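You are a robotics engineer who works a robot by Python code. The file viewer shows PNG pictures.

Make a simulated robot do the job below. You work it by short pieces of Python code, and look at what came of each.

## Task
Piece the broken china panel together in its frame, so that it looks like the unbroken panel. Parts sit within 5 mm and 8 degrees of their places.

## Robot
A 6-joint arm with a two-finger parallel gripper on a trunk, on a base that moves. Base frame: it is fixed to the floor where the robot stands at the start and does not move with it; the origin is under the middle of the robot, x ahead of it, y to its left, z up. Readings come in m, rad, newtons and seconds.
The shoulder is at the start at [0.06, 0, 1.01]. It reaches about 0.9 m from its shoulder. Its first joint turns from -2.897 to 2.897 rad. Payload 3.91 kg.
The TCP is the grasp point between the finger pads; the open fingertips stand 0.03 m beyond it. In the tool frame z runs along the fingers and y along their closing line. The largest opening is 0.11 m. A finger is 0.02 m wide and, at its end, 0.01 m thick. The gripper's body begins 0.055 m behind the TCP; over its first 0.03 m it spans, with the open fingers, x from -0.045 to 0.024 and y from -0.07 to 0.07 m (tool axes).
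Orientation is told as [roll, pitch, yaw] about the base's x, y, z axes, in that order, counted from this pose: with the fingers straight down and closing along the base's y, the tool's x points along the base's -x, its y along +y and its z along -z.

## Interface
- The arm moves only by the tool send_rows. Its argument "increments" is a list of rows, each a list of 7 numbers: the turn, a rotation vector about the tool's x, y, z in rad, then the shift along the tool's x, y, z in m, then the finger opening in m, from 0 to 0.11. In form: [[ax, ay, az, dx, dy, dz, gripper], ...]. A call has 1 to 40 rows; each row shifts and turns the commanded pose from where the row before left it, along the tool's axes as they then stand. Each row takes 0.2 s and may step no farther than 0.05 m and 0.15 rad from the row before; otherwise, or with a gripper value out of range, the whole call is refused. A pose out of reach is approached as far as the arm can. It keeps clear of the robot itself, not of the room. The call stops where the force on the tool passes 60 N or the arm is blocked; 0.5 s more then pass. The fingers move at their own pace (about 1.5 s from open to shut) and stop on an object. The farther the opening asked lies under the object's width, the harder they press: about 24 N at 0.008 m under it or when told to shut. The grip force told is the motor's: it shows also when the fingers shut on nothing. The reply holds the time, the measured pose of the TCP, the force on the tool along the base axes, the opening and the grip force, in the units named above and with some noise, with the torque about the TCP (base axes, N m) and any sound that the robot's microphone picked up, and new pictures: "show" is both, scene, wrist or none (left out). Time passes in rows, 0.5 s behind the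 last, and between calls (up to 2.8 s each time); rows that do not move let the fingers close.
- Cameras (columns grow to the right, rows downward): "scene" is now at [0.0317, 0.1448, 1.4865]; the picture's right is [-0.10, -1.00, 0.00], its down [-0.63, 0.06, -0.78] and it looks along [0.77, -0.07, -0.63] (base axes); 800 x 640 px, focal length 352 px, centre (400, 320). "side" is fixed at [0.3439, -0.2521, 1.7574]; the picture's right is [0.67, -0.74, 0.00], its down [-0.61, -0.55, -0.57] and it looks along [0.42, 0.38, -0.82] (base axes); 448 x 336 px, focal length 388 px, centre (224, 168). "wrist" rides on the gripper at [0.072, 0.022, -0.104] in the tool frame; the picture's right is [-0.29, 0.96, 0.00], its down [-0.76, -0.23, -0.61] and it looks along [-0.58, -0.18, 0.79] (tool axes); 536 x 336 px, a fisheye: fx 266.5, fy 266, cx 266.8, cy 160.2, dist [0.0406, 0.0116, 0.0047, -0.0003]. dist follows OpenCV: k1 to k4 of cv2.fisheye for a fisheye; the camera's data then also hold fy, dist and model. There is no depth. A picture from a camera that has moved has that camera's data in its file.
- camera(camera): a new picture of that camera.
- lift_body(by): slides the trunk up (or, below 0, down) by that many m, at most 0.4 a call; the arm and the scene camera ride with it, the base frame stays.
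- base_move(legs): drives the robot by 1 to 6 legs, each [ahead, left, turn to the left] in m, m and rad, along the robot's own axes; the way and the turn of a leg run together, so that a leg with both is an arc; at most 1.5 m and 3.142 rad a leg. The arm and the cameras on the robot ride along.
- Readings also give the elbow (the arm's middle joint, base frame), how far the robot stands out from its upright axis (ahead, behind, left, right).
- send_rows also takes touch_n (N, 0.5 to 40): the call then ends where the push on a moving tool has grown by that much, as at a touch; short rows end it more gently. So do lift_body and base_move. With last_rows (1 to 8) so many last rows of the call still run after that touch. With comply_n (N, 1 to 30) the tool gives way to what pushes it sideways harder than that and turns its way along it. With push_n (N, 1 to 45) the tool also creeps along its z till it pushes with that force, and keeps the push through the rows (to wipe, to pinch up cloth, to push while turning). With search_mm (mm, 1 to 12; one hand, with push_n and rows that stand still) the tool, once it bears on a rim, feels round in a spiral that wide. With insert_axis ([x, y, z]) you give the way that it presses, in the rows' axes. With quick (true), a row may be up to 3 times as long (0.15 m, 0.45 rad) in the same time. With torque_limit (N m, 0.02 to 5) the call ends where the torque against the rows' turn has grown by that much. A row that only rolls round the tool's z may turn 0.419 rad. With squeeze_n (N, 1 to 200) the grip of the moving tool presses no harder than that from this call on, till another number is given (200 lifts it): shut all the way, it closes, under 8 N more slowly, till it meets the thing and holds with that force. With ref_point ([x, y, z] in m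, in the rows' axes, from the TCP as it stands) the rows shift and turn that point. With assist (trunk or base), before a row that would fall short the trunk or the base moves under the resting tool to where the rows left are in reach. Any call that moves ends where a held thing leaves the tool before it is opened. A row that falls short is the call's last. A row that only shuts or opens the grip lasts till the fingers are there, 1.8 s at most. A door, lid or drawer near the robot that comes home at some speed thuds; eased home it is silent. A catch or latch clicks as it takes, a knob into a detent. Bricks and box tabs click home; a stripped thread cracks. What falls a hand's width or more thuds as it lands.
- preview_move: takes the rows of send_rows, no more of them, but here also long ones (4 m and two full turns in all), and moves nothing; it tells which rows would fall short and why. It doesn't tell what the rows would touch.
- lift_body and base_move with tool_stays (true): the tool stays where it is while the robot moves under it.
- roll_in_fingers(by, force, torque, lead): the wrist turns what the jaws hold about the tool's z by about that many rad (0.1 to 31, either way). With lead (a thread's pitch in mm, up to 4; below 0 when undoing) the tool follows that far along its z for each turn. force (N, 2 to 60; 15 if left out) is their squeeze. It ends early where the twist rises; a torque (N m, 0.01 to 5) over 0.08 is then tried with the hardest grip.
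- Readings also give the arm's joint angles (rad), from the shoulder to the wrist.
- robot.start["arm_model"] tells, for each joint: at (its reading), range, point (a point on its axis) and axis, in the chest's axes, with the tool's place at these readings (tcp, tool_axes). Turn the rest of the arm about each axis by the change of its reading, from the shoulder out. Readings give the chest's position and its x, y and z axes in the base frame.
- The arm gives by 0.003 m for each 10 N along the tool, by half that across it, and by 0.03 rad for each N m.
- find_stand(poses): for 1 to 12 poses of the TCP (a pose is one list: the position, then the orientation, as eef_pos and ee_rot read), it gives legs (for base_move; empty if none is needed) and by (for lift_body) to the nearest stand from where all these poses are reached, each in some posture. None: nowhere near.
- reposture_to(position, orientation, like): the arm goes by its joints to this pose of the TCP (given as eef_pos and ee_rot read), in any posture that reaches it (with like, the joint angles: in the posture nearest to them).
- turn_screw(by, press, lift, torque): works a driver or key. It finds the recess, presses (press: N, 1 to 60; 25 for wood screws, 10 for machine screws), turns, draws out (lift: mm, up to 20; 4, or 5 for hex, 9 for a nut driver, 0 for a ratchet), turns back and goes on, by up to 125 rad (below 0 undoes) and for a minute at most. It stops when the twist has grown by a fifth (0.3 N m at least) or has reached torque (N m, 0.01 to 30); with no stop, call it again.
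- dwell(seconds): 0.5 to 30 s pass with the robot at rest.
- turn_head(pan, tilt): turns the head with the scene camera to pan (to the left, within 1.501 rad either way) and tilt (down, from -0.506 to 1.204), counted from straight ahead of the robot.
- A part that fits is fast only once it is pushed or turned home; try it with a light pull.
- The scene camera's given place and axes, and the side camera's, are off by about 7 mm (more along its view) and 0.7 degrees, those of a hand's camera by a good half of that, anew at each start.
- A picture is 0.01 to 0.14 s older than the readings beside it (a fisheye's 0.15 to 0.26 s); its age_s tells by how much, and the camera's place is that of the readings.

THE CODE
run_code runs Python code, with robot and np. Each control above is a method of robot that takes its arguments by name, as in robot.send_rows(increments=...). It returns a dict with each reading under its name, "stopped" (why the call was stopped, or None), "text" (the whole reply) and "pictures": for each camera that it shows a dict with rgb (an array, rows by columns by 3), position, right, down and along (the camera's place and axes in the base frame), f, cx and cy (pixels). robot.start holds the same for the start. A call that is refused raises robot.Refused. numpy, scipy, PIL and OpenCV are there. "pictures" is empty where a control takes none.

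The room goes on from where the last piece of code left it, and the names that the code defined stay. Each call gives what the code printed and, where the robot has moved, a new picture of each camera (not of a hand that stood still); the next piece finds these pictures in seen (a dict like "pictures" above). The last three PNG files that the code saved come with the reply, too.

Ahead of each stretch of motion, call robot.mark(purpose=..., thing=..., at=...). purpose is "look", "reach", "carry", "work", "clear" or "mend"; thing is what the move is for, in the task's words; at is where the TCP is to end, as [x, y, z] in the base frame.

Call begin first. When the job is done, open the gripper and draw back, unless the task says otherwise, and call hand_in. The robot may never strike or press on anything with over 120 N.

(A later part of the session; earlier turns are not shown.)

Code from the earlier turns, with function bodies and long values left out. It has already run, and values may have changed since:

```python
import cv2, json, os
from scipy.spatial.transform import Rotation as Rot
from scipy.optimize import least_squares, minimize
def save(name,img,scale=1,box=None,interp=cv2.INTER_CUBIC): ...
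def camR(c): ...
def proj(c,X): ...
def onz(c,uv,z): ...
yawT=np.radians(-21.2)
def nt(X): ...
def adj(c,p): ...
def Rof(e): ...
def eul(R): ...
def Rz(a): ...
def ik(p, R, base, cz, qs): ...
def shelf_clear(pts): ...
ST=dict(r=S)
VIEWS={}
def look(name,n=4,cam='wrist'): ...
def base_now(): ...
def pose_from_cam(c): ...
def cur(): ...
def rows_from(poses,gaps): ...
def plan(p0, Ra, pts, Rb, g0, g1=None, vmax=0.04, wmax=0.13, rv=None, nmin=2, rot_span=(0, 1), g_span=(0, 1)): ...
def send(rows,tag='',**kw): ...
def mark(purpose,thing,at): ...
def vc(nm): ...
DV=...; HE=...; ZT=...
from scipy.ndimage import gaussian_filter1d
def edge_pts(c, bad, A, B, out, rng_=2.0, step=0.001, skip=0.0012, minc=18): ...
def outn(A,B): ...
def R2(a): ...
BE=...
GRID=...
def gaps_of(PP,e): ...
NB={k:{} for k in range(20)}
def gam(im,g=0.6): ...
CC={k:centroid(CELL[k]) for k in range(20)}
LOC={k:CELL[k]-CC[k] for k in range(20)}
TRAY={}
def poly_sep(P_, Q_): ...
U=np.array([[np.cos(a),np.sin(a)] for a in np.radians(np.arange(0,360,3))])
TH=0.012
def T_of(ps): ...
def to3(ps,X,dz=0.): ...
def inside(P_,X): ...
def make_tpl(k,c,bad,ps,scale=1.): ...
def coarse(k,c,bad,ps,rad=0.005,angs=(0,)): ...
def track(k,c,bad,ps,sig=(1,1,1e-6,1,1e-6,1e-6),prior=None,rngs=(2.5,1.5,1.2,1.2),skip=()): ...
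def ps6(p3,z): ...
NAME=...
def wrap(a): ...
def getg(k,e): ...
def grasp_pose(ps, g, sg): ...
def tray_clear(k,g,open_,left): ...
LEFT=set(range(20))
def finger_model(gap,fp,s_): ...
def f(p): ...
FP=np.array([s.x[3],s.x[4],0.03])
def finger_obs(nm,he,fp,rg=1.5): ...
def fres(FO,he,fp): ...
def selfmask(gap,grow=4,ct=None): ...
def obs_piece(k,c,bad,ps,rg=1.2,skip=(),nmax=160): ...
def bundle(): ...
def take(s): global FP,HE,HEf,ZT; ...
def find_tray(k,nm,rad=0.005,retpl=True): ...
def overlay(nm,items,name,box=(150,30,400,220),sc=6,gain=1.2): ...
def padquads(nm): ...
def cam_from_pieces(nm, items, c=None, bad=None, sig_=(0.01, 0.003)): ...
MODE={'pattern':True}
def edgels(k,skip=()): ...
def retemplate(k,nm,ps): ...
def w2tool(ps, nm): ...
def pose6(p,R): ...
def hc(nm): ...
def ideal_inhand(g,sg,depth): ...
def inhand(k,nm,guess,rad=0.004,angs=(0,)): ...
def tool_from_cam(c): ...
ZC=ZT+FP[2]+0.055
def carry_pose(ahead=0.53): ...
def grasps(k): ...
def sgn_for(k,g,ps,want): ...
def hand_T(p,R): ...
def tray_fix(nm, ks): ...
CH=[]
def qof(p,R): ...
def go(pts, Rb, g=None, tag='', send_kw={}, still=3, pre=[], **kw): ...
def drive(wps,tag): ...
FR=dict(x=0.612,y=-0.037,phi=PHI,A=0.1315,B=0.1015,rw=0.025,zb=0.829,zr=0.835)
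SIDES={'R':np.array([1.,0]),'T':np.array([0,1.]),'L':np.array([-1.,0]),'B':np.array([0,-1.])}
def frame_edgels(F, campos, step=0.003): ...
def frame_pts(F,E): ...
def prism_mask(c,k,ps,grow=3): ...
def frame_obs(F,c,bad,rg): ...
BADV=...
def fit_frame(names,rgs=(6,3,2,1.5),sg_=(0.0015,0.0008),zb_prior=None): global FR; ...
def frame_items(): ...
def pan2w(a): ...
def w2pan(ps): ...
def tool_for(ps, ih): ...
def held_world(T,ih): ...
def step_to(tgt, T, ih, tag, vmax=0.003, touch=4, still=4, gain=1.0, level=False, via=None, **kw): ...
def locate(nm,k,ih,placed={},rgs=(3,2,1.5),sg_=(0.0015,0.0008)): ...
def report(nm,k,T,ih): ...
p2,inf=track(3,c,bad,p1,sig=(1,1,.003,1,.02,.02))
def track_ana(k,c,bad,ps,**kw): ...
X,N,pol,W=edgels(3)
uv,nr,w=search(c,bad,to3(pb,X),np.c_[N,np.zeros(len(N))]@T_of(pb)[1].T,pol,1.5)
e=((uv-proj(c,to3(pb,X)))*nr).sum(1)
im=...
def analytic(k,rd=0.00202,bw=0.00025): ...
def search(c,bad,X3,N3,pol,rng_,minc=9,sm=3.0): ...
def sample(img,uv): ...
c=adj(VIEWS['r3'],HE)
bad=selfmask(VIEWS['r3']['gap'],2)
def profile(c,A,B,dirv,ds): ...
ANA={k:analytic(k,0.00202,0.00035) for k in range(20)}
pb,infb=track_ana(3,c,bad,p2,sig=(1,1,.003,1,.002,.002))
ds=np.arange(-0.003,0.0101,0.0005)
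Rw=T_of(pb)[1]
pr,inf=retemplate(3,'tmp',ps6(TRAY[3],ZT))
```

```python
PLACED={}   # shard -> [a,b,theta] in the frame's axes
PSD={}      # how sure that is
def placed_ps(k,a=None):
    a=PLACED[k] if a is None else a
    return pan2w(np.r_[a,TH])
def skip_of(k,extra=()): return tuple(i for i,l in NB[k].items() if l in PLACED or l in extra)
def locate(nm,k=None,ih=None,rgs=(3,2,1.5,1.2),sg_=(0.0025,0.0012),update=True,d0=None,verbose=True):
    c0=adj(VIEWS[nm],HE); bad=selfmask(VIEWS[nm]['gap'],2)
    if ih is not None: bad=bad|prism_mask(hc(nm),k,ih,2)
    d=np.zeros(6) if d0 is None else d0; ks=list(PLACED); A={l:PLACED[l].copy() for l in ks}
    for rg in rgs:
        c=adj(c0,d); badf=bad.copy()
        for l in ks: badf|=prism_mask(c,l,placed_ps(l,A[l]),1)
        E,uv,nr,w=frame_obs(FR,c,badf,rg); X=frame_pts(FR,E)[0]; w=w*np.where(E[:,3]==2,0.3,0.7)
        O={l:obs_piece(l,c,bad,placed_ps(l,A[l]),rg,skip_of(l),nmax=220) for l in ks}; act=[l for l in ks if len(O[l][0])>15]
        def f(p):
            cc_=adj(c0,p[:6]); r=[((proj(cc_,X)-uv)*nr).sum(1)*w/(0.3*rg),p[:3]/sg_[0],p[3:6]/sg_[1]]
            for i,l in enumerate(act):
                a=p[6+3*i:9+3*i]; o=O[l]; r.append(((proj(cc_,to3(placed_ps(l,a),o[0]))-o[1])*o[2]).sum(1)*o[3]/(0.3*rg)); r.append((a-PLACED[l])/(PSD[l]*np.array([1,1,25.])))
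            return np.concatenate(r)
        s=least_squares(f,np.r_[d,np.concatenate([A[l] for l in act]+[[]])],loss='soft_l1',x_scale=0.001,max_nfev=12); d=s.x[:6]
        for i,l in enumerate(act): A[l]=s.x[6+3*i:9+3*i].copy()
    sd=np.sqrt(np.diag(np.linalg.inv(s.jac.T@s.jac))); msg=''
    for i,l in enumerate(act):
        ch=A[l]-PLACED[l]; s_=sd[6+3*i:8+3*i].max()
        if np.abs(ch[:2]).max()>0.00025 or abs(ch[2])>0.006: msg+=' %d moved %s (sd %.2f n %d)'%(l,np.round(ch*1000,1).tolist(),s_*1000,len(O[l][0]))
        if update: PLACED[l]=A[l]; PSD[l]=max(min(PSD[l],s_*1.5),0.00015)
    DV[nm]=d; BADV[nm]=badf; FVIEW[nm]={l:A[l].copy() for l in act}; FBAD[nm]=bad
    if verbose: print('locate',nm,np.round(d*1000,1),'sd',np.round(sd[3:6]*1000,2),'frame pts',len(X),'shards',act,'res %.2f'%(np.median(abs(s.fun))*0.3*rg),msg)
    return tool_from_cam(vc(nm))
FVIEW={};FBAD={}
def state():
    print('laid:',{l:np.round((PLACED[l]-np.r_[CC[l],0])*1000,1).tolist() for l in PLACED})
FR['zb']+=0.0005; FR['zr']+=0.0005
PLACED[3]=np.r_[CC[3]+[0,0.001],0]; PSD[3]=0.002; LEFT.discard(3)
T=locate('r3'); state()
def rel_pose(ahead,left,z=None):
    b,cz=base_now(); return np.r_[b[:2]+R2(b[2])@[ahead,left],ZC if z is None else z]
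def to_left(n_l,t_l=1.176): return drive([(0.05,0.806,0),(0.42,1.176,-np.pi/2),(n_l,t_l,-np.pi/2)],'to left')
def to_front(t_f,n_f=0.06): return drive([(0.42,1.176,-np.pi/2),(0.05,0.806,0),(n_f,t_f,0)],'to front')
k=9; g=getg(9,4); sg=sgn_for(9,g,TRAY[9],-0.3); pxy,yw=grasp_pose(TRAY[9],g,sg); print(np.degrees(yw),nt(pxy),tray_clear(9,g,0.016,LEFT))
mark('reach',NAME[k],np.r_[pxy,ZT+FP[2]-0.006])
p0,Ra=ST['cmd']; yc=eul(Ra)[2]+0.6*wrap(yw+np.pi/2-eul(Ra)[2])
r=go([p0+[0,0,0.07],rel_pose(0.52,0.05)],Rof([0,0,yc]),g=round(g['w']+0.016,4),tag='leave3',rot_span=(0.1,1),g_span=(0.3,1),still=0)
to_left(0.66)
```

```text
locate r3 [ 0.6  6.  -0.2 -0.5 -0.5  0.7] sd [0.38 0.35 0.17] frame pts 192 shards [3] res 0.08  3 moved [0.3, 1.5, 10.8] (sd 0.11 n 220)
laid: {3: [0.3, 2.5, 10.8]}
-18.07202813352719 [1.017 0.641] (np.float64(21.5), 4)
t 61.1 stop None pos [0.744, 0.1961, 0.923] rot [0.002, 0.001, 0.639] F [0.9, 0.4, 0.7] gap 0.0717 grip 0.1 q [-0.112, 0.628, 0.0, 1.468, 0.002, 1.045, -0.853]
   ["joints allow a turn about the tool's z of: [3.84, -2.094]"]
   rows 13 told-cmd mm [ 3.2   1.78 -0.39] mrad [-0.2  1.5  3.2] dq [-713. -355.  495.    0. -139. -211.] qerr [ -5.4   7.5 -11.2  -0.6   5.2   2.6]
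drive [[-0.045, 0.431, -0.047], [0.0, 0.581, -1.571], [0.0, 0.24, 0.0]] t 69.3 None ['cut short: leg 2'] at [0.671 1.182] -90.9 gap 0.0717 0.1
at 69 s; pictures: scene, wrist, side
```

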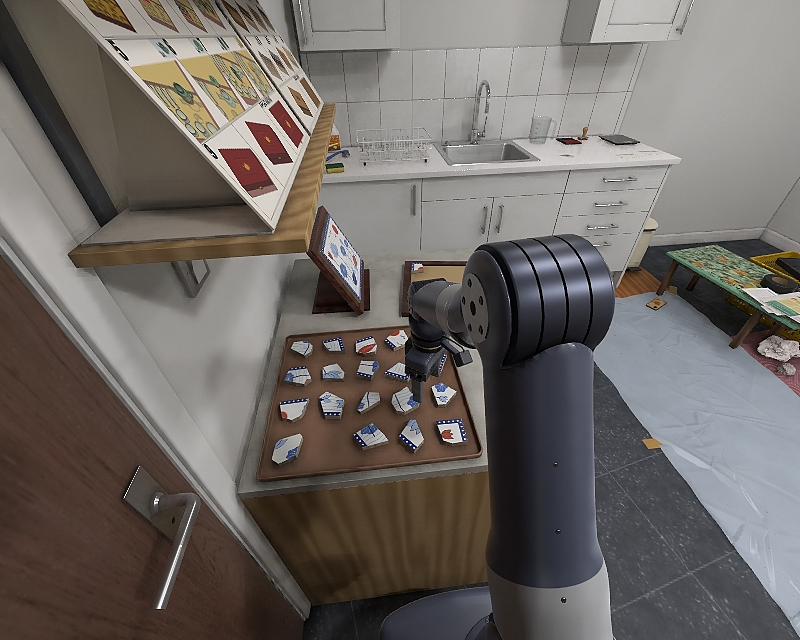

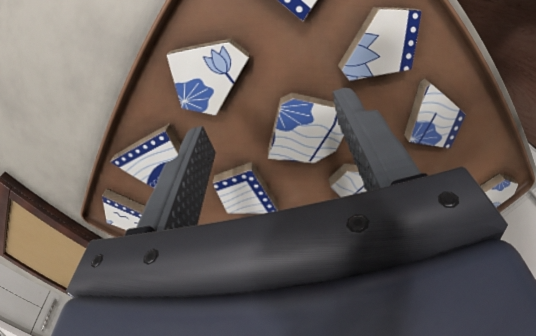

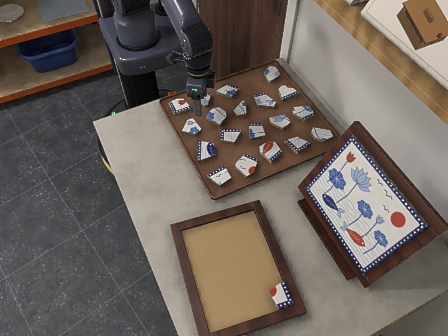

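```python
J={}
def visible_tray(nm,ks,frac=0.75):
    c=vc(nm); bad=selfmask(VIEWS[nm]['gap'],2); out=[]
    for k in ks:
        p=ps6(TRAY[k],ZT); X=to3(p,np.r_[LOC[k]*0.85,LOC[k]*0.4]); ui=np.round(proj(c,X)).astype(int)
        vis=(ui[:,0]>0)&(ui[:,0]<535)&(ui[:,1]>0)&(ui[:,1]<335); vis&=~bad[np.clip(ui[:,1],0,335),np.clip(ui[:,0],0,535)]
        if vis.mean()>=frac and np.linalg.norm(p[:3]-c['position'])<0.27: out.append(k)
    return out
TV=[]
def tray_locate(nm,k):
    DV.pop(nm,None); ks=sorted(set(visible_tray(nm,LEFT))|{k}); c=vc(nm); bad=selfmask(VIEWS[nm]['gap'],2)
    p=ps6(TRAY[k],ZT); p1,cc=coarse(k,c,bad,p,0.007); d0=np.r_[0,0,0,-(p1[:3]-p[:3])@camR(c)]; DV[nm]=d0
    d,sd,rm=cam_from_pieces(nm,[(l,ps6(TRAY[l],ZT)) for l in ks],sig_=(.0025,.0015)); DV[nm]=d0+d; TV.append((nm,ks,{l:TRAY[l].copy() for l in ks}))
    print('tray',nm,ks,'cc %.2f'%cc,np.round(DV[nm]*1000,1),'res %.2f'%rm); return tool_from_cam(vc(nm))
def approach(k,e,want,open_=0.016,via=None,rv=None):
    g=getg(k,e); sg=sgn_for(k,g,TRAY[k],want); pxy,yw=grasp_pose(TRAY[k],g,sg); J.clear(); J.update(k=k,g=g,sg=sg)
    p=np.r_[pxy,ZT+FP[2]+0.012]; R=Rof([0,0,yw]); b,cz=base_now(); q,er,pts=ik(p,R,b,cz,np.r_[ST['r']['joint angles'][:6],0]); cl=tray_clear(k,g,open_,LEFT)
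    print('q',np.round(q,2),'ik %.4f'%er,'shelf %.3f'%shelf_clear(pts),'finger room',cl,'reach %.3f'%np.linalg.norm(pts[5]-pts[1]))
    assert er<1e-3 and shelf_clear(pts)>0.085 and cl[0]>1.5
    mark('reach',NAME[k],np.r_[pxy,ZT+FP[2]-0.006])
    rv=np.array([0,0,-(q[6]-ST['r']['joint angles'][6])-(q[0]-ST['r']['joint angles'][0])]); rv[2]=rv[2]+wrap(yw-eul(ST['cmd'][1])[2]-rv[2])
    ST['cmd']=(ST['cmd'][0],ST['cmd'][1]); e0=eul(ST['cmd'][1])
    r=goyaw((via or [])+[np.r_[pxy,ZC+0.005],p],yw,rv[2],g=round(g['w']+open_,4),tag='hover%d'%k,rot_span=(0,0.85),still=4)
    nm='h%d'%k; look(nm,6); J['T']=tray_locate(nm,k); p2,inf=retemplate(k,nm,ps6(TRAY[k],ZT)); J['ps']=p2
    print('shard vs map',np.round((p2-ps6(TRAY[k],ZT))*1000,2),'res %.2f'%inf['rms']); return r
def goyaw(pts,yw,dyaw,g=None,tag='',send_kw={},still=3,pre=[],**kw):
    # like go, for an upright tool: turns by dyaw (any size) and takes out any lean on the way
    p0,Ra=ST['cmd']; e0=eul(Ra)
    poses,gaps=plan(p0,Ra,pts,Ra,ST['g'],g,rv=np.array([0,0,dyaw]),**kw); N=len(poses)-1; Rb=Rof([0,0,yw]); fix=Rot.from_matrix(Rb@poses[-1][1].T).as_rotvec()
    assert np.linalg.norm(fix)<0.05
    poses=[(p,Rot.from_rotvec(fix*i/N).as_matrix()@R) for i,(p,R) in enumerate(poses)]
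    return run_path(poses,gaps,g,tag,send_kw,still,pre)
def run_path(poses,gaps,g,tag,send_kw,still,pre):
    rows=rows_from(poses,gaps)
    if g is not None: ST['g']=g
    rows=list(pre)+rows+[[0,0,0,0,0,0,ST['g']]]*still
    assert len(rows)<=40,len(rows)
    r=send(rows,tag,**send_kw); p,R=cur(); ST['cmd']=poses[-1] if not r['stopped'] else (p,R)
    er=p-poses[-1][0]; ea=Rot.from_matrix(R@poses[-1][1].T).as_rotvec()
    qc=qof(*poses[-1]); qt=qof(p,R); dq=qc-qof(*poses[0]); CH.append(dict(tag=tag,cmd=poses[-1],told=(p,R),qc=qc,qt=qt,dq=dq,eef=np.array(r['eef_pos'])))
    print('   rows',len(rows),'told-cmd mm',np.round(er*1000,2),'mrad',np.round(ea*1000,1),'dq',np.round(np.delete(dq,2)*1000),'qerr',np.round(np.delete(qt-qc,2)*1000,1))
    return r
def descend(depth,keep=0.3,tag='down'):
    k,g,sg,T=J['k'],J['g'],J['sg'],J['T']; pxy,yw=grasp_pose(J['ps'][[0,1,3]],g,sg); p=np.r_[pxy,J['ps'][2]+FP[2]-depth]; told=cur(); p0,Ra=ST['cmd']
    d=p-T[0]+(1-keep)*(told[0]-p0); dth=wrap(yw-eul(T[1])[2])+(1-keep)*wrap(eul(told[1])[2]-eul(Ra)[2]); print('step',np.round(d*1000,2),round(dth*1000,1))
    r=go([p0+d*[1,1,0.4],p0+d],Rz(dth)@Ra,tag=tag+str(k),vmax=0.006,still=4,send_kw=dict(touch_n=5))
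    nm='g%d'%k; look(nm,4); J['T']=tray_locate(nm,k); J['ih']=inhand(k,nm,ideal_inhand(g,sg,depth)); return r
approach(9,4,-0.3)
```

```text
q [-0.64  1.    0.    0.93 -0.    1.21 -1.  ] ik 0.0000 shelf 0.097 finger room (np.float64(21.5), 4) reach 0.598
t 72.4 stop None pos [1.1804, 0.2271, 0.8791] rot [0.003, -0.002, -0.314] F [0.2, 0.4, -0.5] gap 0.0717 grip 0.0 q [-0.635, 0.998, 0.0, 0.932, 0.005, 1.208, -1.007]
   ['mean force: [0.2, 0.02, -0.01]', "joints allow a turn about the tool's z of: [4.014, -1.92]"]
   rows 15 told-cmd mm [-0.65 -1.45 -1.25] mrad [ 1.2 -2.8 -0.7] dq [-529.  373. -536.   -0.  164. -148.] qerr [ 2.7  5.4 -6.4  3.2  1.5 -3.2]
tray h9 [4, 9, 13, 14, 19] cc 0.97 [ 2.4  2.  -0.4 -0.1  1.6  0.2] res 0.07
shard vs map [-0.07  0.07 -0.   -3.98 -2.33  1.63] res 0.08
at 72 s; pictures: scene, wrist, side
```

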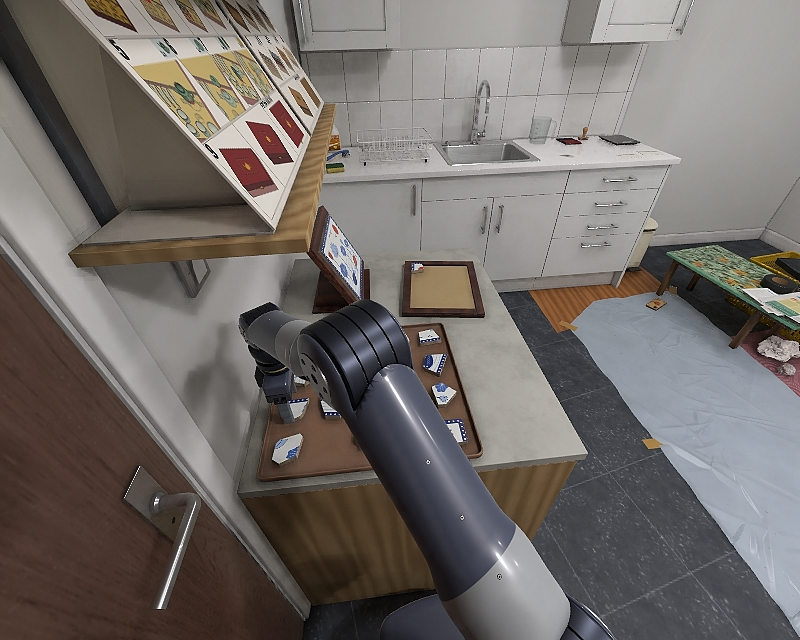

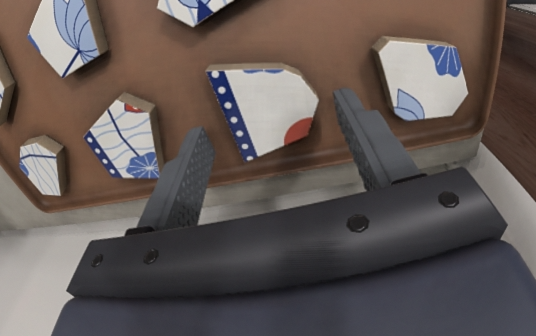

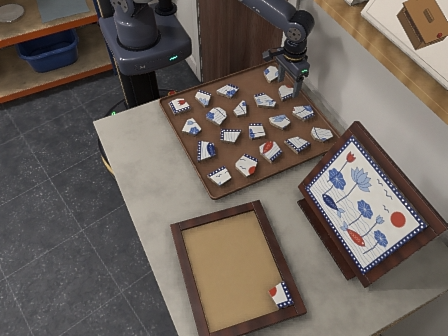

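```python
descend(0.006)
```

```text
step [ -0.88   0.98 -18.25] -5.3
t 74.2 stop None pos [1.1794, 0.2292, 0.8607] rot [0.0, -0.004, -0.325] F [0.3, -0.4, 0.4] gap 0.0717 grip 0.1 q [-0.635, 1.021, 0.0, 0.949, 0.005, 1.169, -0.998]
   ['mean force: [-0.18, 0.04, -0.39]', "joints allow a turn about the tool's z of: [4.014, -1.92]"]
   rows 8 told-cmd mm [0.7  0.31 0.05] mrad [ 0.8 -3.4 -2.2] dq [  1.  22.  17.  -0. -39.   4.] qerr [-0.1 -0.4  0.7  3.8 -0.3  0.8]
tray g9 [4, 9, 13, 14, 19] cc 0.98 [ 3.4  0.7  1.5 -1.8  0.6  1.4] res 0.08
in hand 9 cc 0.98 rms 0.08 n 258 depth 7.27 vs guess [-0.03  0.7   1.27  3.1 ] tilt [-7.   1.4] sd [0.06 0.04 0.12 1.57 3.36 2.88]
at 74 s; pictures: scene, wrist, side
```

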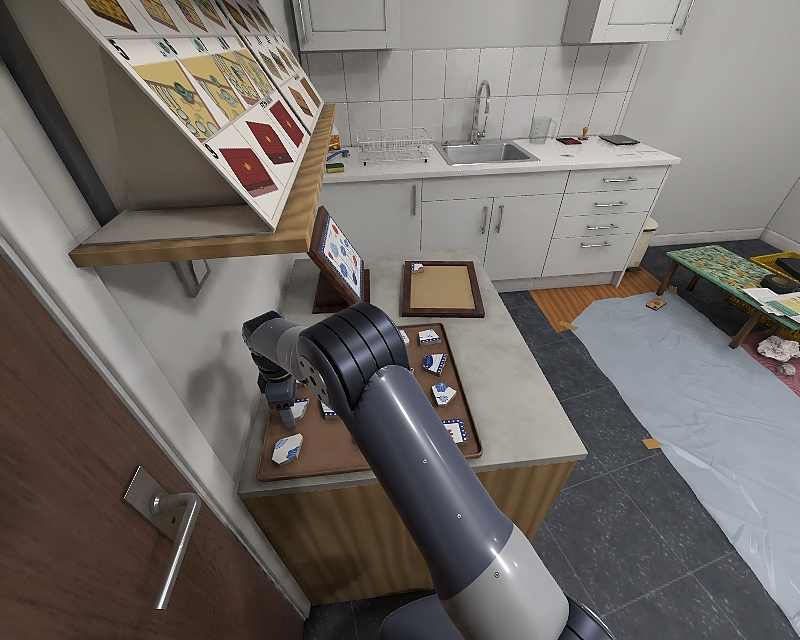

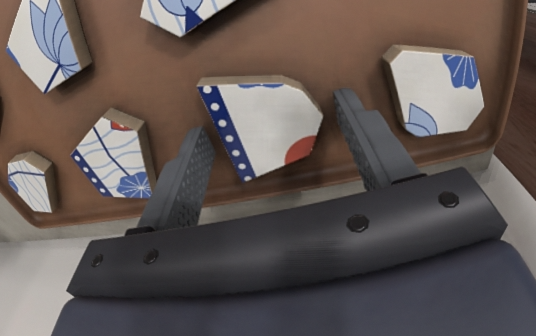

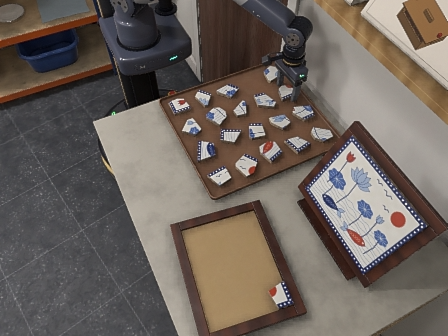

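```python
def plan(p0,Ra,pts,Rb,g0,g1=None,vmax=0.047,wmax=0.145,rv=None,nmin=2,rot_span=(0,1),g_span=(0,1),ease='end'):
    C=np.array([p0]+[np.array(p,float) for p in pts]); u=np.linspace(0,1,400)
    B=np.repeat(C[None],len(u),0)
    while B.shape[1]>1: B=B[:,:-1]*(1-u[:,None,None])+B[:,1:]*u[:,None,None]
    B=B[:,0]; s=np.r_[0,np.cumsum(np.linalg.norm(np.diff(B,axis=0),axis=1))]
    if rv is None: rv=Rot.from_matrix(Rb@Ra.T).as_rotvec()
    g1=g0 if g1 is None else g1
    for N in range(nmin,200):
        x=np.linspace(0,1,N+1); m=x[:-1]+.5/N
        a,b_={'end':(0.18,0.4),'start':(0.4,0.18),'both':(0.3,0.35)}[ease]
        v=np.minimum(1,m/a)**(1.5 if ease!='end' else 1)*np.minimum(1,(1-m)/b_)**(1.5 if ease!='start' else 1); f=np.r_[0,np.cumsum(v)]/v.sum()
        fr=np.clip((f-rot_span[0])/(rot_span[1]-rot_span[0]),0,1)
        if np.diff(f).max()*s[-1]<=vmax and np.diff(fr).max()*np.linalg.norm(rv)<=wmax: break
    Pp=np.stack([np.interp(f*s[-1],s,B[:,i]) for i in range(3)],1) if s[-1]>1e-9 else np.repeat(C[:1],N+1,0)
    poses=[(Pp[i],Rot.from_rotvec(rv*fr[i]).as_matrix()@Ra) for i in range(N+1)]
    return poses,[g1 if x[i+1]>=g_span[0] else g0 for i in range(N)]
def go(pts,Rb,g=None,tag='',send_kw={},still=3,pre=[],**kw):
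    p0,Ra=ST['cmd']
    if np.ndim(pts)==1: pts=[pts]
    poses,gaps=plan(p0,Ra,pts,Rb,ST['g'],g,**kw); return run_path(poses,gaps,g,tag,send_kw,still,pre)
def slot_w(k): return pan2w(np.r_[CC[k],0,TH])
def shut_rows():
    ST['g']=round(J['g']['w']-0.011,4); return [[0,0,0,0,0,0,ST['g']]]*2
def check_held(nm):
    look(nm,4); ih=inhand(J['k'],nm,J['ih'],0.003,(0,-0.03,0.03)); ok=ST['r']['grip_force']>15 and np.abs(ih[4:]).max()<0.035 and abs(ih[2]-J['ih'][2])<0.0015
    J['ih']=ih; return ok
def grip_far(t_f,n_f=0.06):
    k=J['k']; p0,Ra=ST['cmd']; yp=slot_w(k)[3]-J['ih'][3]; y0=eul(Ra)[2]
    mark('carry',NAME[k],tool_for(slot_w(k),J['ih'])[0])
    b,cz=base_now(); rel_end=wrap(yp-yawT+0.3); rel0=wrap(y0-b[2]); dy=0.6*(rel_end-rel0)
    pre=shut_rows()
    r=goyaw([p0+[0,0,0.07],p0+[0,0,0.07],rel_pose(0.53,0)],y0+dy,dy,pre=pre,tag='lift%d'%k,rot_span=(0.12,1),still=0,ease='start',vmax=0.04)
    if r['stopped'] or not check_held('l%d'%k): print('NOT HELD WELL'); return False
    r=to_front(t_f,n_f); return not r['stopped']
grip_far(0.33)
```

```text
t 78.5 stop None pos [0.8538, 0.3663, 0.9214] rot [-0.003, 0.001, -1.216] F [-0.5, 0.5, -0.9] gap 0.0547 grip 24.5 q [-0.003, 0.639, 0.0, 1.447, -0.003, 1.052, -0.737]
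   ["joints allow a turn about the tool's z of: [3.665, -2.269]"]
   rows 17 told-cmd mm [ 1.   -0.89 -0.31] mrad [0.3 4.8 0.9] dq [ 637. -383.  499.   -0. -116.  259.] qerr [-4.7  0.8 -0.2 -5.3 -2.1  6.4]
in hand 9 cc 0.87 rms 0.09 n 219 depth 6.99 vs guess [ 0.21 -0.76 -0.28  0.54] tilt [-10.8  -0.5] sd [0.08 0.05 0.16 1.7  3.8  3.45]
drive [[0.008, -0.251, 0.016], [0.0, -0.581, 1.571], [0.01, -0.476, 0.0]] t 86.6 None ['cut short: leg 2'] at [0.061 0.351] -0.1 gap 0.0547 24.3
at 87 s; pictures: scene, wrist, side
```

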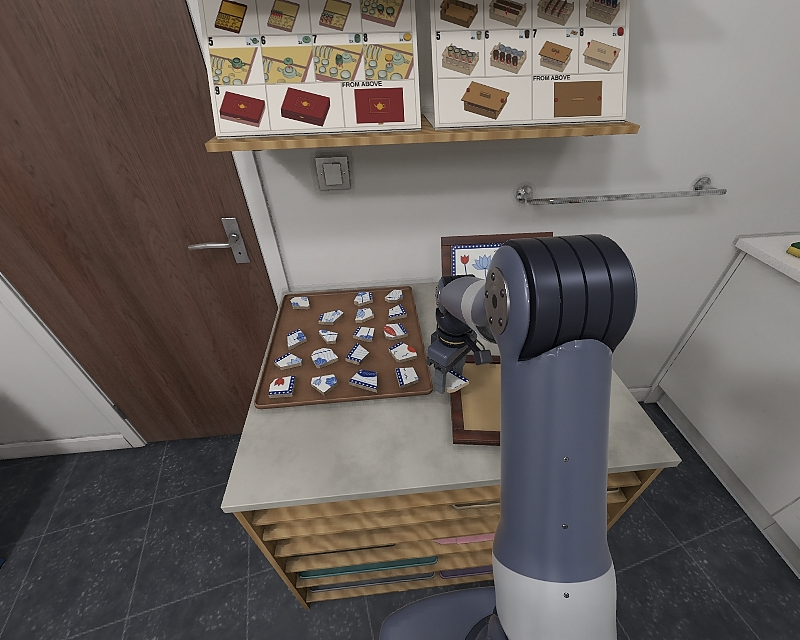

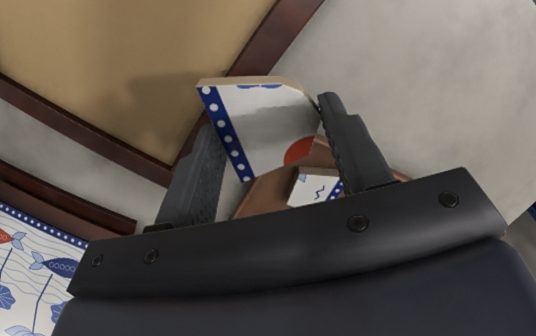

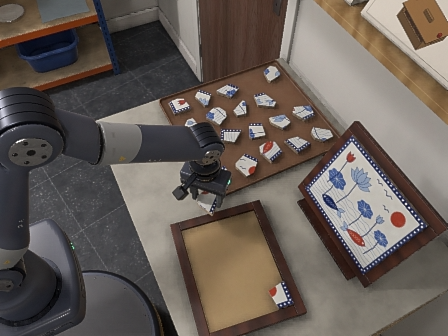

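```python
def cellp(k,a): return LOC[k]@R2(a[2]).T+a[:2]
def rim_gaps(k,a):
    P_=cellp(k,a); return {s_:(FR['A'] if s_ in'LR' else FR['B'])-(P_@SIDES[s_]).max() for s_ in set(BE.get(k,{}).values())}
def clearances(k,a,rims=True):
    P_=cellp(k,a); d={l:poly_sep(P_,cellp(l,PLACED[l])) for l in PLACED if l!=k and np.linalg.norm(CC[l]-CC[k])<0.085}
    d={l:v for l,v in d.items() if v<0.012}
    if rims: d.update(rim_gaps(k,a))
    return d
def fmt(d): return {l:round(v*1000,1) for l,v in d.items()}
def best_target(k,gt=0.0006,bias=(0.0008,0.0008),rg_=0.0005):
    def f(a):
        P_=cellp(k,a); r=[(a[0]-CC[k][0]-bias[0])/0.002,(a[1]-CC[k][1]-bias[1])/0.002,a[2]/0.006]
        for i,l in NB[k].items():
            if l not in PLACED: continue
            j=[j for j,m in NB[l].items() if m==k][0]; gg,L=gaps_of({k:P_,l:cellp(l,PLACED[l])},(k,i,l,j))
            r+=list((gg-gt)/0.0005*min(1,L/0.03))+list(np.minimum(gg-0.0002,0)/0.0001)
        for s_,v in rim_gaps(k,a).items():
            if s_ in'TR': r.append((v-rg_)/0.0006)
            r.append(min(v-0.0003,0)/0.0002)
        return np.array(r)
    return least_squares(f,np.r_[CC[k],0],x_scale=[.001,.001,.02]).x
def free_offset(k,a,dist,rims=True):
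    best=max(((min(list(clearances(k,a+np.r_[u*d,0],rims).values())+[9])-0.1*d,u*d) for u in U[::2] for d in np.linspace(0,dist,7)),key=lambda t:t[0])
    return best[1]
def hover_slot(off,h=0.019,via=None,tgt=None,pre=[],lift=False):
    k=J['k']; J['tgt']=best_target(k) if tgt is None else tgt; a=J['tgt']+np.r_[off,0]
    print('target',np.round((J['tgt']-np.r_[CC[k],0])*1000,1),fmt(clearances(k,J['tgt'])),'hover',fmt(clearances(k,a)))
    p,R=tool_for(pan2w(np.r_[a,TH+h]),J['ih']); b,cz=base_now(); qn=np.array(ST['r']['joint angles']); q,er,pts=ik(p,R,b,cz,np.r_[qn[:6],0]); assert er<1e-3,(q,er)
    yw=eul(R)[2]; dy=-(q[6]-qn[6])-(q[0]-qn[0]); dy+=wrap(yw-eul(ST['cmd'][1])[2]-dy); p0=ST['cmd'][0]
    mark('carry',NAME[k],p-[0,0,h-0.005])
    pts=([p0+[0,0,0.075]]*2 if lift else [])+[np.r_[p[:2],ZC+(0.012 if lift else 0.0)]]*(2 if lift else 1)+[p]
    r=goyaw(pts,yw,dy,tag='slot%d'%k,rot_span=(0.08 if lift else 0,0.85),still=4,pre=pre,ease='both' if lift else 'end')
    if r['stopped']: return r
    J['n']=0; see(); return r
def see(held=True):
    k=J['k']; nm='s%d_%d'%(k,J['n']); J['n']+=1; look(nm,6); J['ih']=inhand(k,nm,J['ih'],0.002); J['T']=locate(nm,k,J['ih']); J['nm']=nm
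    a=w2pan(held_world(J['T'],J['ih'])); J['a']=a; told=pose_from_cam(VIEWS[nm])
    print('held-target',np.round((a[:3]-J['tgt'])*1000,2),'bottom %.1f tips %.1f'%((a[3]-TH)*1000,(J['T'][0][2]-FP[2]-FR['zb'])*1000),'gaps',fmt(clearances(k,a[:3])),'true-told',np.round((J['T'][0]-told[0])*1000,1),'lean',np.round(held_world(J['T'],J['ih'])[4:]*1000))
def view(name='a.png',nm=None,box=(130,0,430,215),sc=5):
    nm=nm or J['nm']; overlay(nm,frame_items()[:2]+[(to3(placed_ps(l),LOC[l]),(255,0,255)) for l in PLACED],name,box,sc,1.35)
hover_slot(np.array([-0.003,-0.003])); view(); state()
```

```text
target [0.6 3.  1.5] {3: np.float64(0.5), 'R': np.float64(0.5)} hover {3: np.float64(2.8), 'R': np.float64(3.5)}
t 90.3 stop None pos [0.5904, -0.1387, 0.8865] rot [-0.005, 0.001, -0.523] F [0.4, -0.1, -0.4] gap 0.0547 grip 23.5 q [0.501, 0.867, 0.0, 1.162, -0.003, 1.108, -0.349]
   ['mean force: [-0.01, -0.08, -1.09]', "joints allow a turn about the tool's z of: [3.316, -2.618]"]
   rows 15 told-cmd mm [0.32 1.93 0.93] mrad [-3.1  1.6  3.2] dq [ 504.  230. -285.   -4.   56.  395.] qerr [-3.9 -5.1  6.5 -3.6 -2.8  2.3]
in hand 9 cc 0.86 rms 0.09 n 219 depth 7.05 vs guess [-0.04  0.03  0.06 -0.28] tilt [-12.4   1.8] sd [0.09 0.06 0.19 1.74 4.06 3.76]
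locate s9_0 [ 0.2  8.1  0.4 -2.7  0.3  1.6] sd [0.45 0.39 0.34] frame pts 155 shards [3] res 0.12  3 moved [0.3, 0.1, -2.9] (sd 0.18 n 178)
held-target [-2.93 -3.02  7.53] bottom 18.9 tips 23.8 gaps {3: np.float64(3.0), 'R': np.float64(3.2)} true-told [-0.4 -2.  -1.1] lean [-8.  5.]
laid: {3: [0.6, 2.6, 7.8]}
at 90 s; pictures: scene, wrist, side, a.png
```

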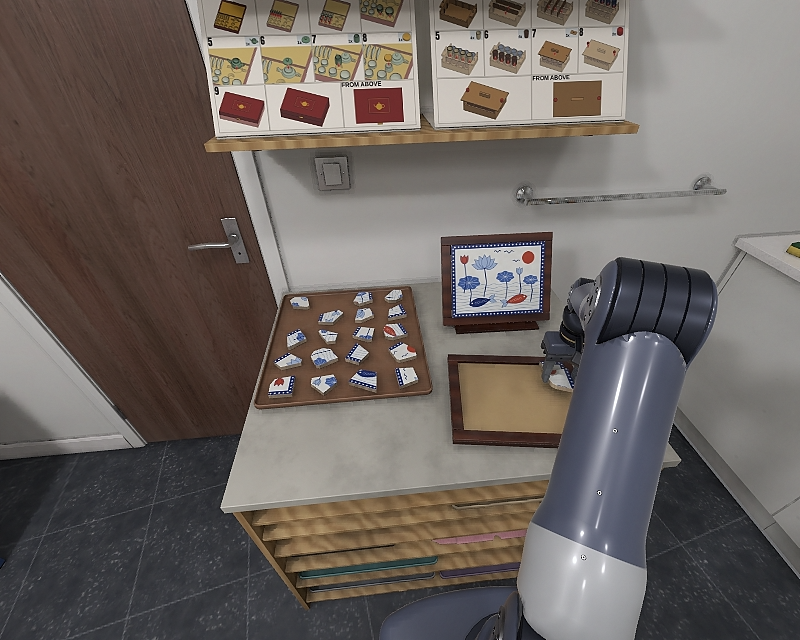

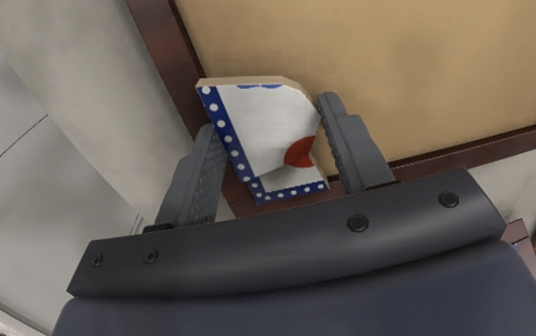

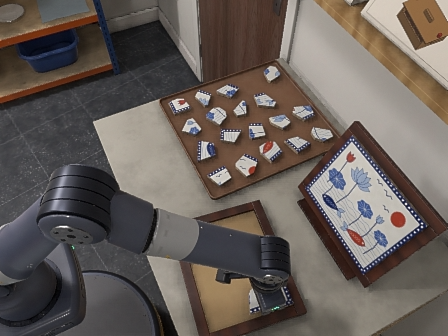

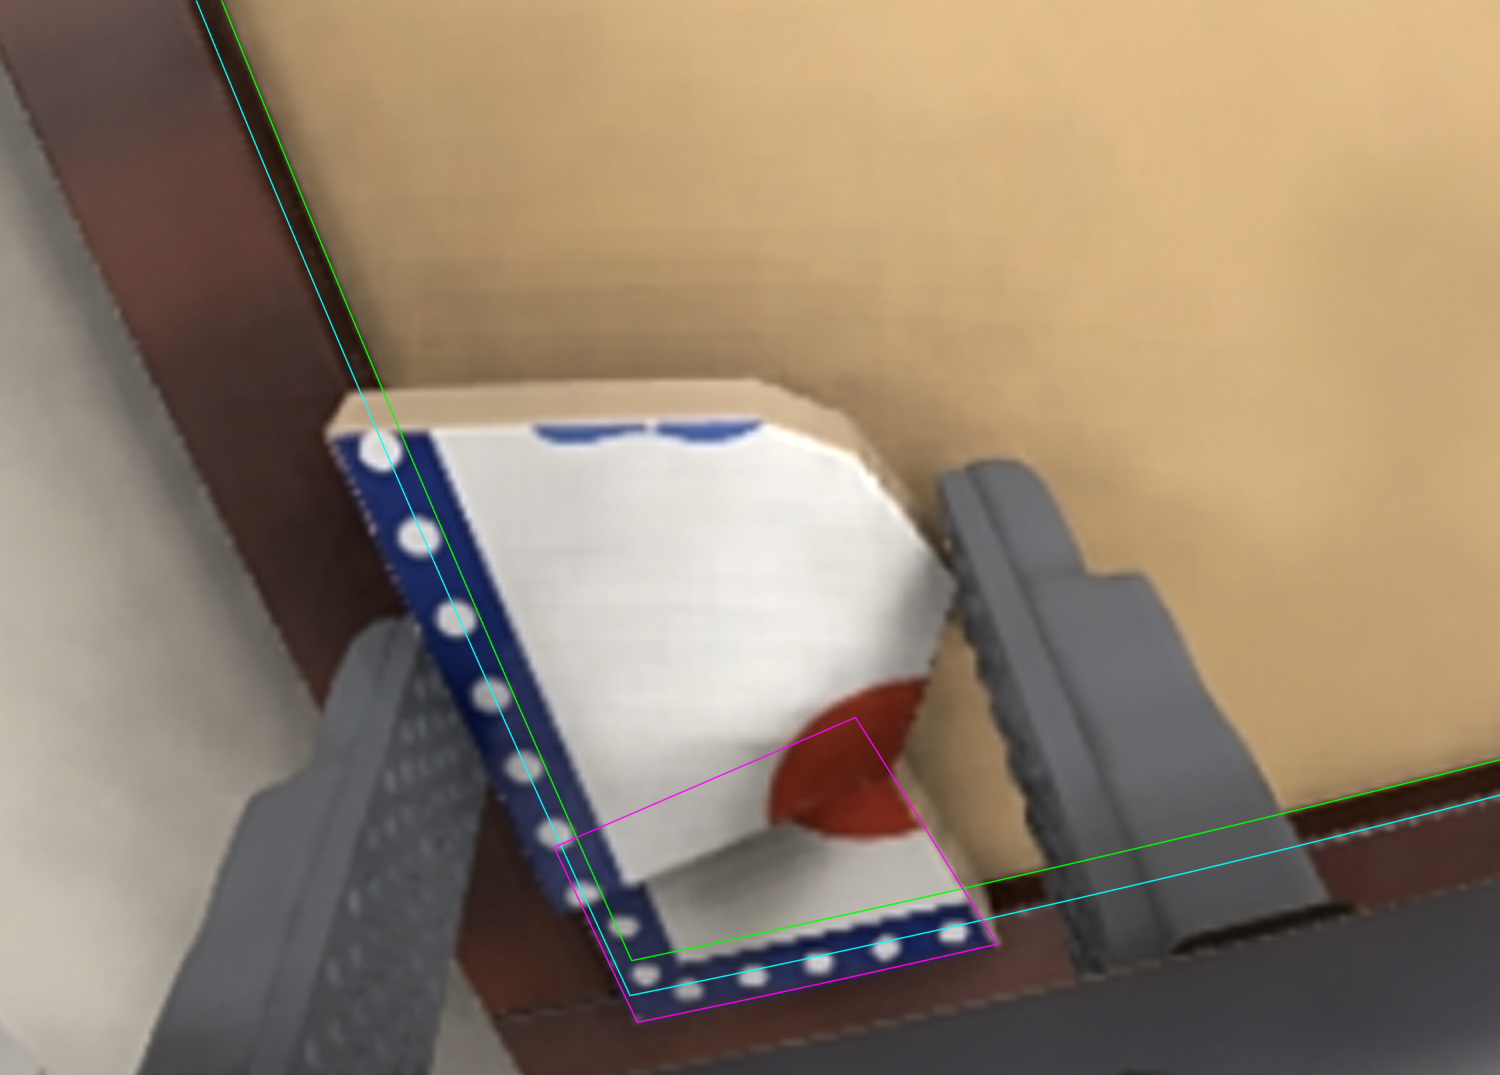

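```python
def step(off,bottom,via=None,vmax=0.005,touch=3,keep=1.0,dth=0.):
    k=J['k']; T=J['T']; hw=held_world(T,J['ih']); tw=pan2w(np.r_[J['tgt']+np.r_[off,dth],TH+bottom]); dth=wrap(tw[3]-hw[3]); p0,Ra=ST['cmd']
    d=tw[:3]+Rz(dth)@(T[0]-hw[:3])-T[0]+(1-keep)*(cur()[0]-p0); print('step mm',np.round(d*1000,2),'mrad %.1f'%(dth*1000))
    r=go([p0+d] if via is None else [p0+d*np.array(via),p0+d],Rz(dth)@Ra,tag='step%d'%k,vmax=vmax,still=4,send_kw=dict(touch_n=touch) if touch else {})
    see(); return r
step(np.array([-0.0018,-0.002]),0.0048,keep=0.5)
```

```text
step mm [  0.5   -0.55 -13.6 ] mrad -7.5
t 92.1 stop None pos [0.5909, -0.1388, 0.8737] rot [-0.005, 0.002, -0.53] F [-0.3, 0.1, -0.9] gap 0.0547 grip 24.1 q [0.501, 0.89, 0.0, 1.166, -0.005, 1.082, -0.34]
   ['mean force: [0.3, 0.0, -0.89]', "joints allow a turn about the tool's z of: [3.316, -2.618]"]
   rows 8 told-cmd mm [0.04 0.65 0.53] mrad [-4.9  1.6  4.1] dq [ -0.  22.   5.  -0. -27.   8.] qerr [-2.5 -3.2  4.4 -4.9 -3.9  0.7]
in hand 9 cc 0.87 rms 0.09 n 223 depth 7.09 vs guess [-0.02 -0.    0.04 -0.02] tilt [-9.6  1. ] sd [0.08 0.05 0.16 1.73 3.82 3.6 ]
locate s9_1 [ 0.6  7.7  3.  -1.1 -0.4  0.8] sd [0.38 0.35 0.33] frame pts 128 shards [3] res 0.09 
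held-target [-3.27 -2.47 -1.49] bottom 5.1 tips 10.0 gaps {3: np.float64(2.3), 'R': np.float64(3.8)} true-told [ 0.  -0.2 -0.9] lean [-7.  2.]
at 92 s; pictures: scene, wrist, side
```

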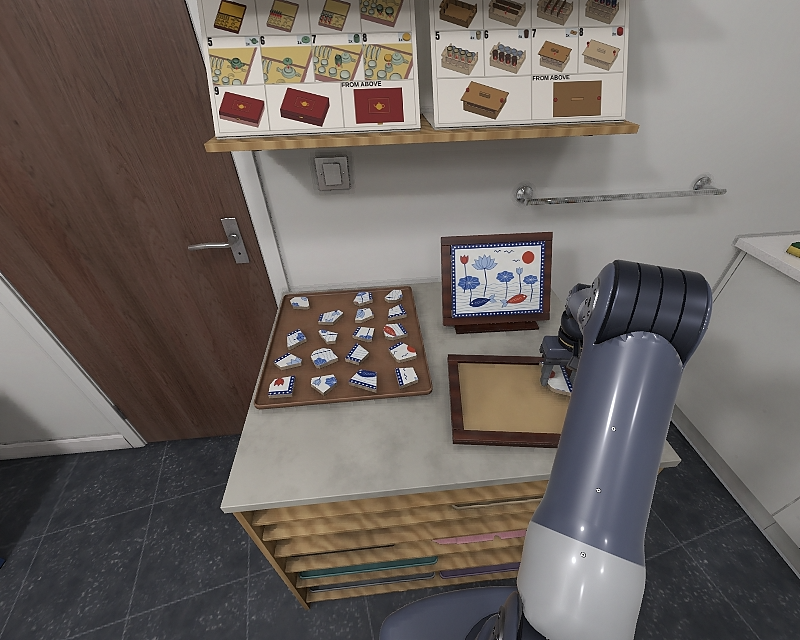

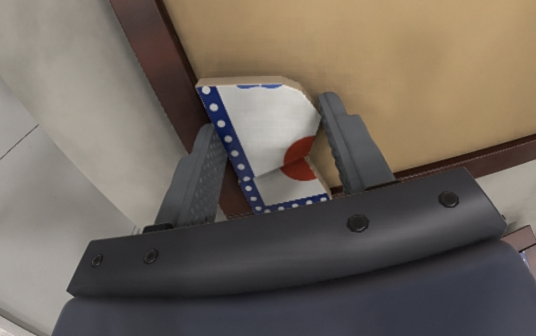

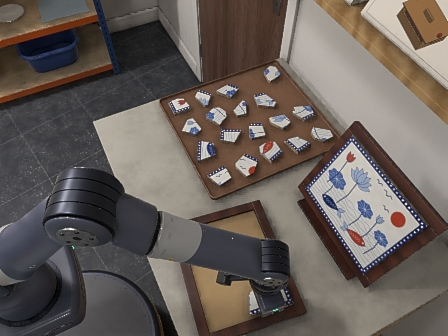

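```python
step(np.array([-0.0003,-0.0003]),0.0042,vmax=0.002)
```

```text
step mm [ 0.39 -3.66 -0.89] mrad 1.5
t 93.7 stop None pos [0.5927, -0.1425, 0.8726] rot [-0.007, 0.002, -0.53] F [-0.3, 0.7, -1.2] gap 0.0547 grip 23.9 q [0.504, 0.901, 0.0, 1.152, -0.005, 1.087, -0.342]
   ['mean force: [-0.21, -0.02, -0.99]', "joints allow a turn about the tool's z of: [3.316, -2.618]"]
   rows 7 told-cmd mm [ 0.6   0.18 -0.2 ] mrad [-2.5  1.3  2.9] dq [  4.   9. -14.   0.   5.  -5.] qerr [-2.   0.4 -0.  -2.9 -1.4  0.5]
in hand 9 cc 0.88 rms 0.09 n 224 depth 7.13 vs guess [-0.02  0.01  0.04  0.01] tilt [-8.5  1.1] sd [0.08 0.05 0.16 1.75 3.91 3.74]
locate s9_2 [-0.8  5.1  2.4 -0.6 -0.6  0.4] sd [0.36 0.35 0.31] frame pts 126 shards [3] res 0.12 
held-target [-0.41  0.14 -2.23] bottom 3.9 tips 8.7 gaps {3: np.float64(0.3), 'R': np.float64(1.0)} true-told [-0.1  0.1 -0.6] lean [-6.  2.]
at 94 s; pictures: scene, wrist, side
```

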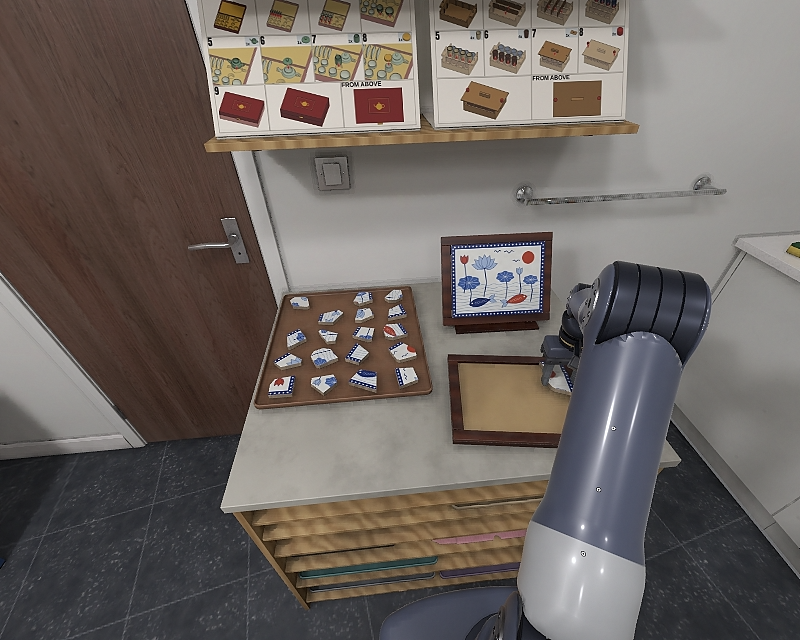

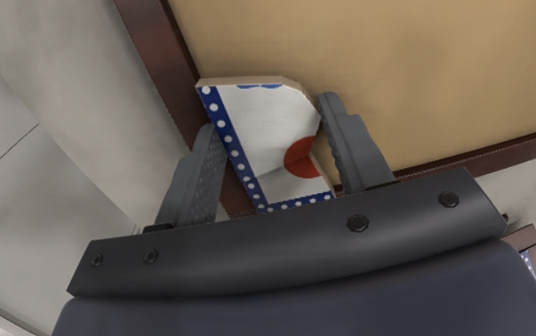

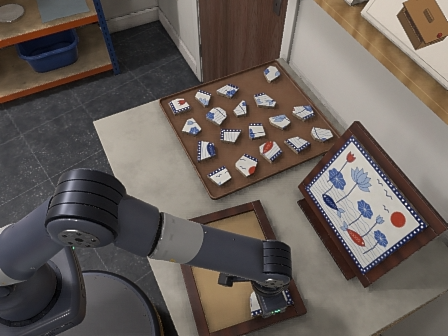

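```python
def release(up_=0.03,open_=0.008):
    k=J['k']; p0,Ra=ST['cmd']; mark('clear',NAME[k],p0+[0,0,up_]); ST['g']=round(J['g']['w']+open_,4)
    r=go(p0+[0,0,up_],Ra,pre=[[0,0,0,0,0,0,ST['g']]],tag='open%d'%k,still=3,vmax=0.015,ease='both')
    nm='r%d'%k; look(nm,8); J['nm']=nm
    PLACED[k]=J['a'][:3].copy(); PSD[k]=0.0015; LEFT.discard(k)
    for l in NB[k].values():
        if l in PLACED: PSD[l]=max(PSD[l],0.0005)
    J['T']=locate(nm)
    p2,inf=track(k,vc(nm),selfmask(VIEWS[nm]['gap'],2),placed_ps(k),sig=(1,1,.003,1,.05,.05),skip=skip_of(k),rngs=(2,1.2))
    print('seat: height %.2f'%((p2[2]-FR['zb']-TH)*1000),'tilt',np.round(p2[4:]*1000),'sd',np.round(inf['sd'][[2,4,5]]*1000,1),'res %.2f n %d'%(inf['rms'],inf['n']),'gaps',fmt(clearances(k,PLACED[k]))); state()
    return r
release(); view()
```

```text
t 95.7 stop None pos [0.5922, -0.1421, 0.902] rot [-0.007, 0.004, -0.53] F [-0.5, -0.5, -0.4] gap 0.0635 grip 0.1 q [0.503, 0.859, 0.0, 1.129, -0.005, 1.154, -0.342]
   ['mean force: [-0.16, -0.01, 0.21]', "joints allow a turn about the tool's z of: [3.316, -2.618]"]
   rows 8 told-cmd mm [-0.59 -0.03  0.76] mrad [-3.1  4.7  2.2] dq [ -0. -44. -20.   0.  64.  -0.] qerr [-1.2 -1.6  0.5 -6.1  1.8  1.5]
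locate r9 [-3.   8.1  0.8  0.8 -0.4  2.1] sd [0.43 0.45 0.2 ] frame pts 206 shards [3, 9] res 0.10  3 moved [-0.5, 0.5, 1.4] (sd 0.14 n 220) 9 moved [-0.3, 0.4, -2.1] (sd 0.19 n 220)
seat: height -0.18 tilt [ -5. -11.] sd [0.2 4.5 7.7] res 0.08 n 232 gaps {3: np.float64(0.4), 'R': np.float64(1.2)}
laid: {3: [0.4, 3.1, 8.1], 9: [-0.1, 3.5, -2.8]}
at 96 s; pictures: scene, wrist, side, a.png
```

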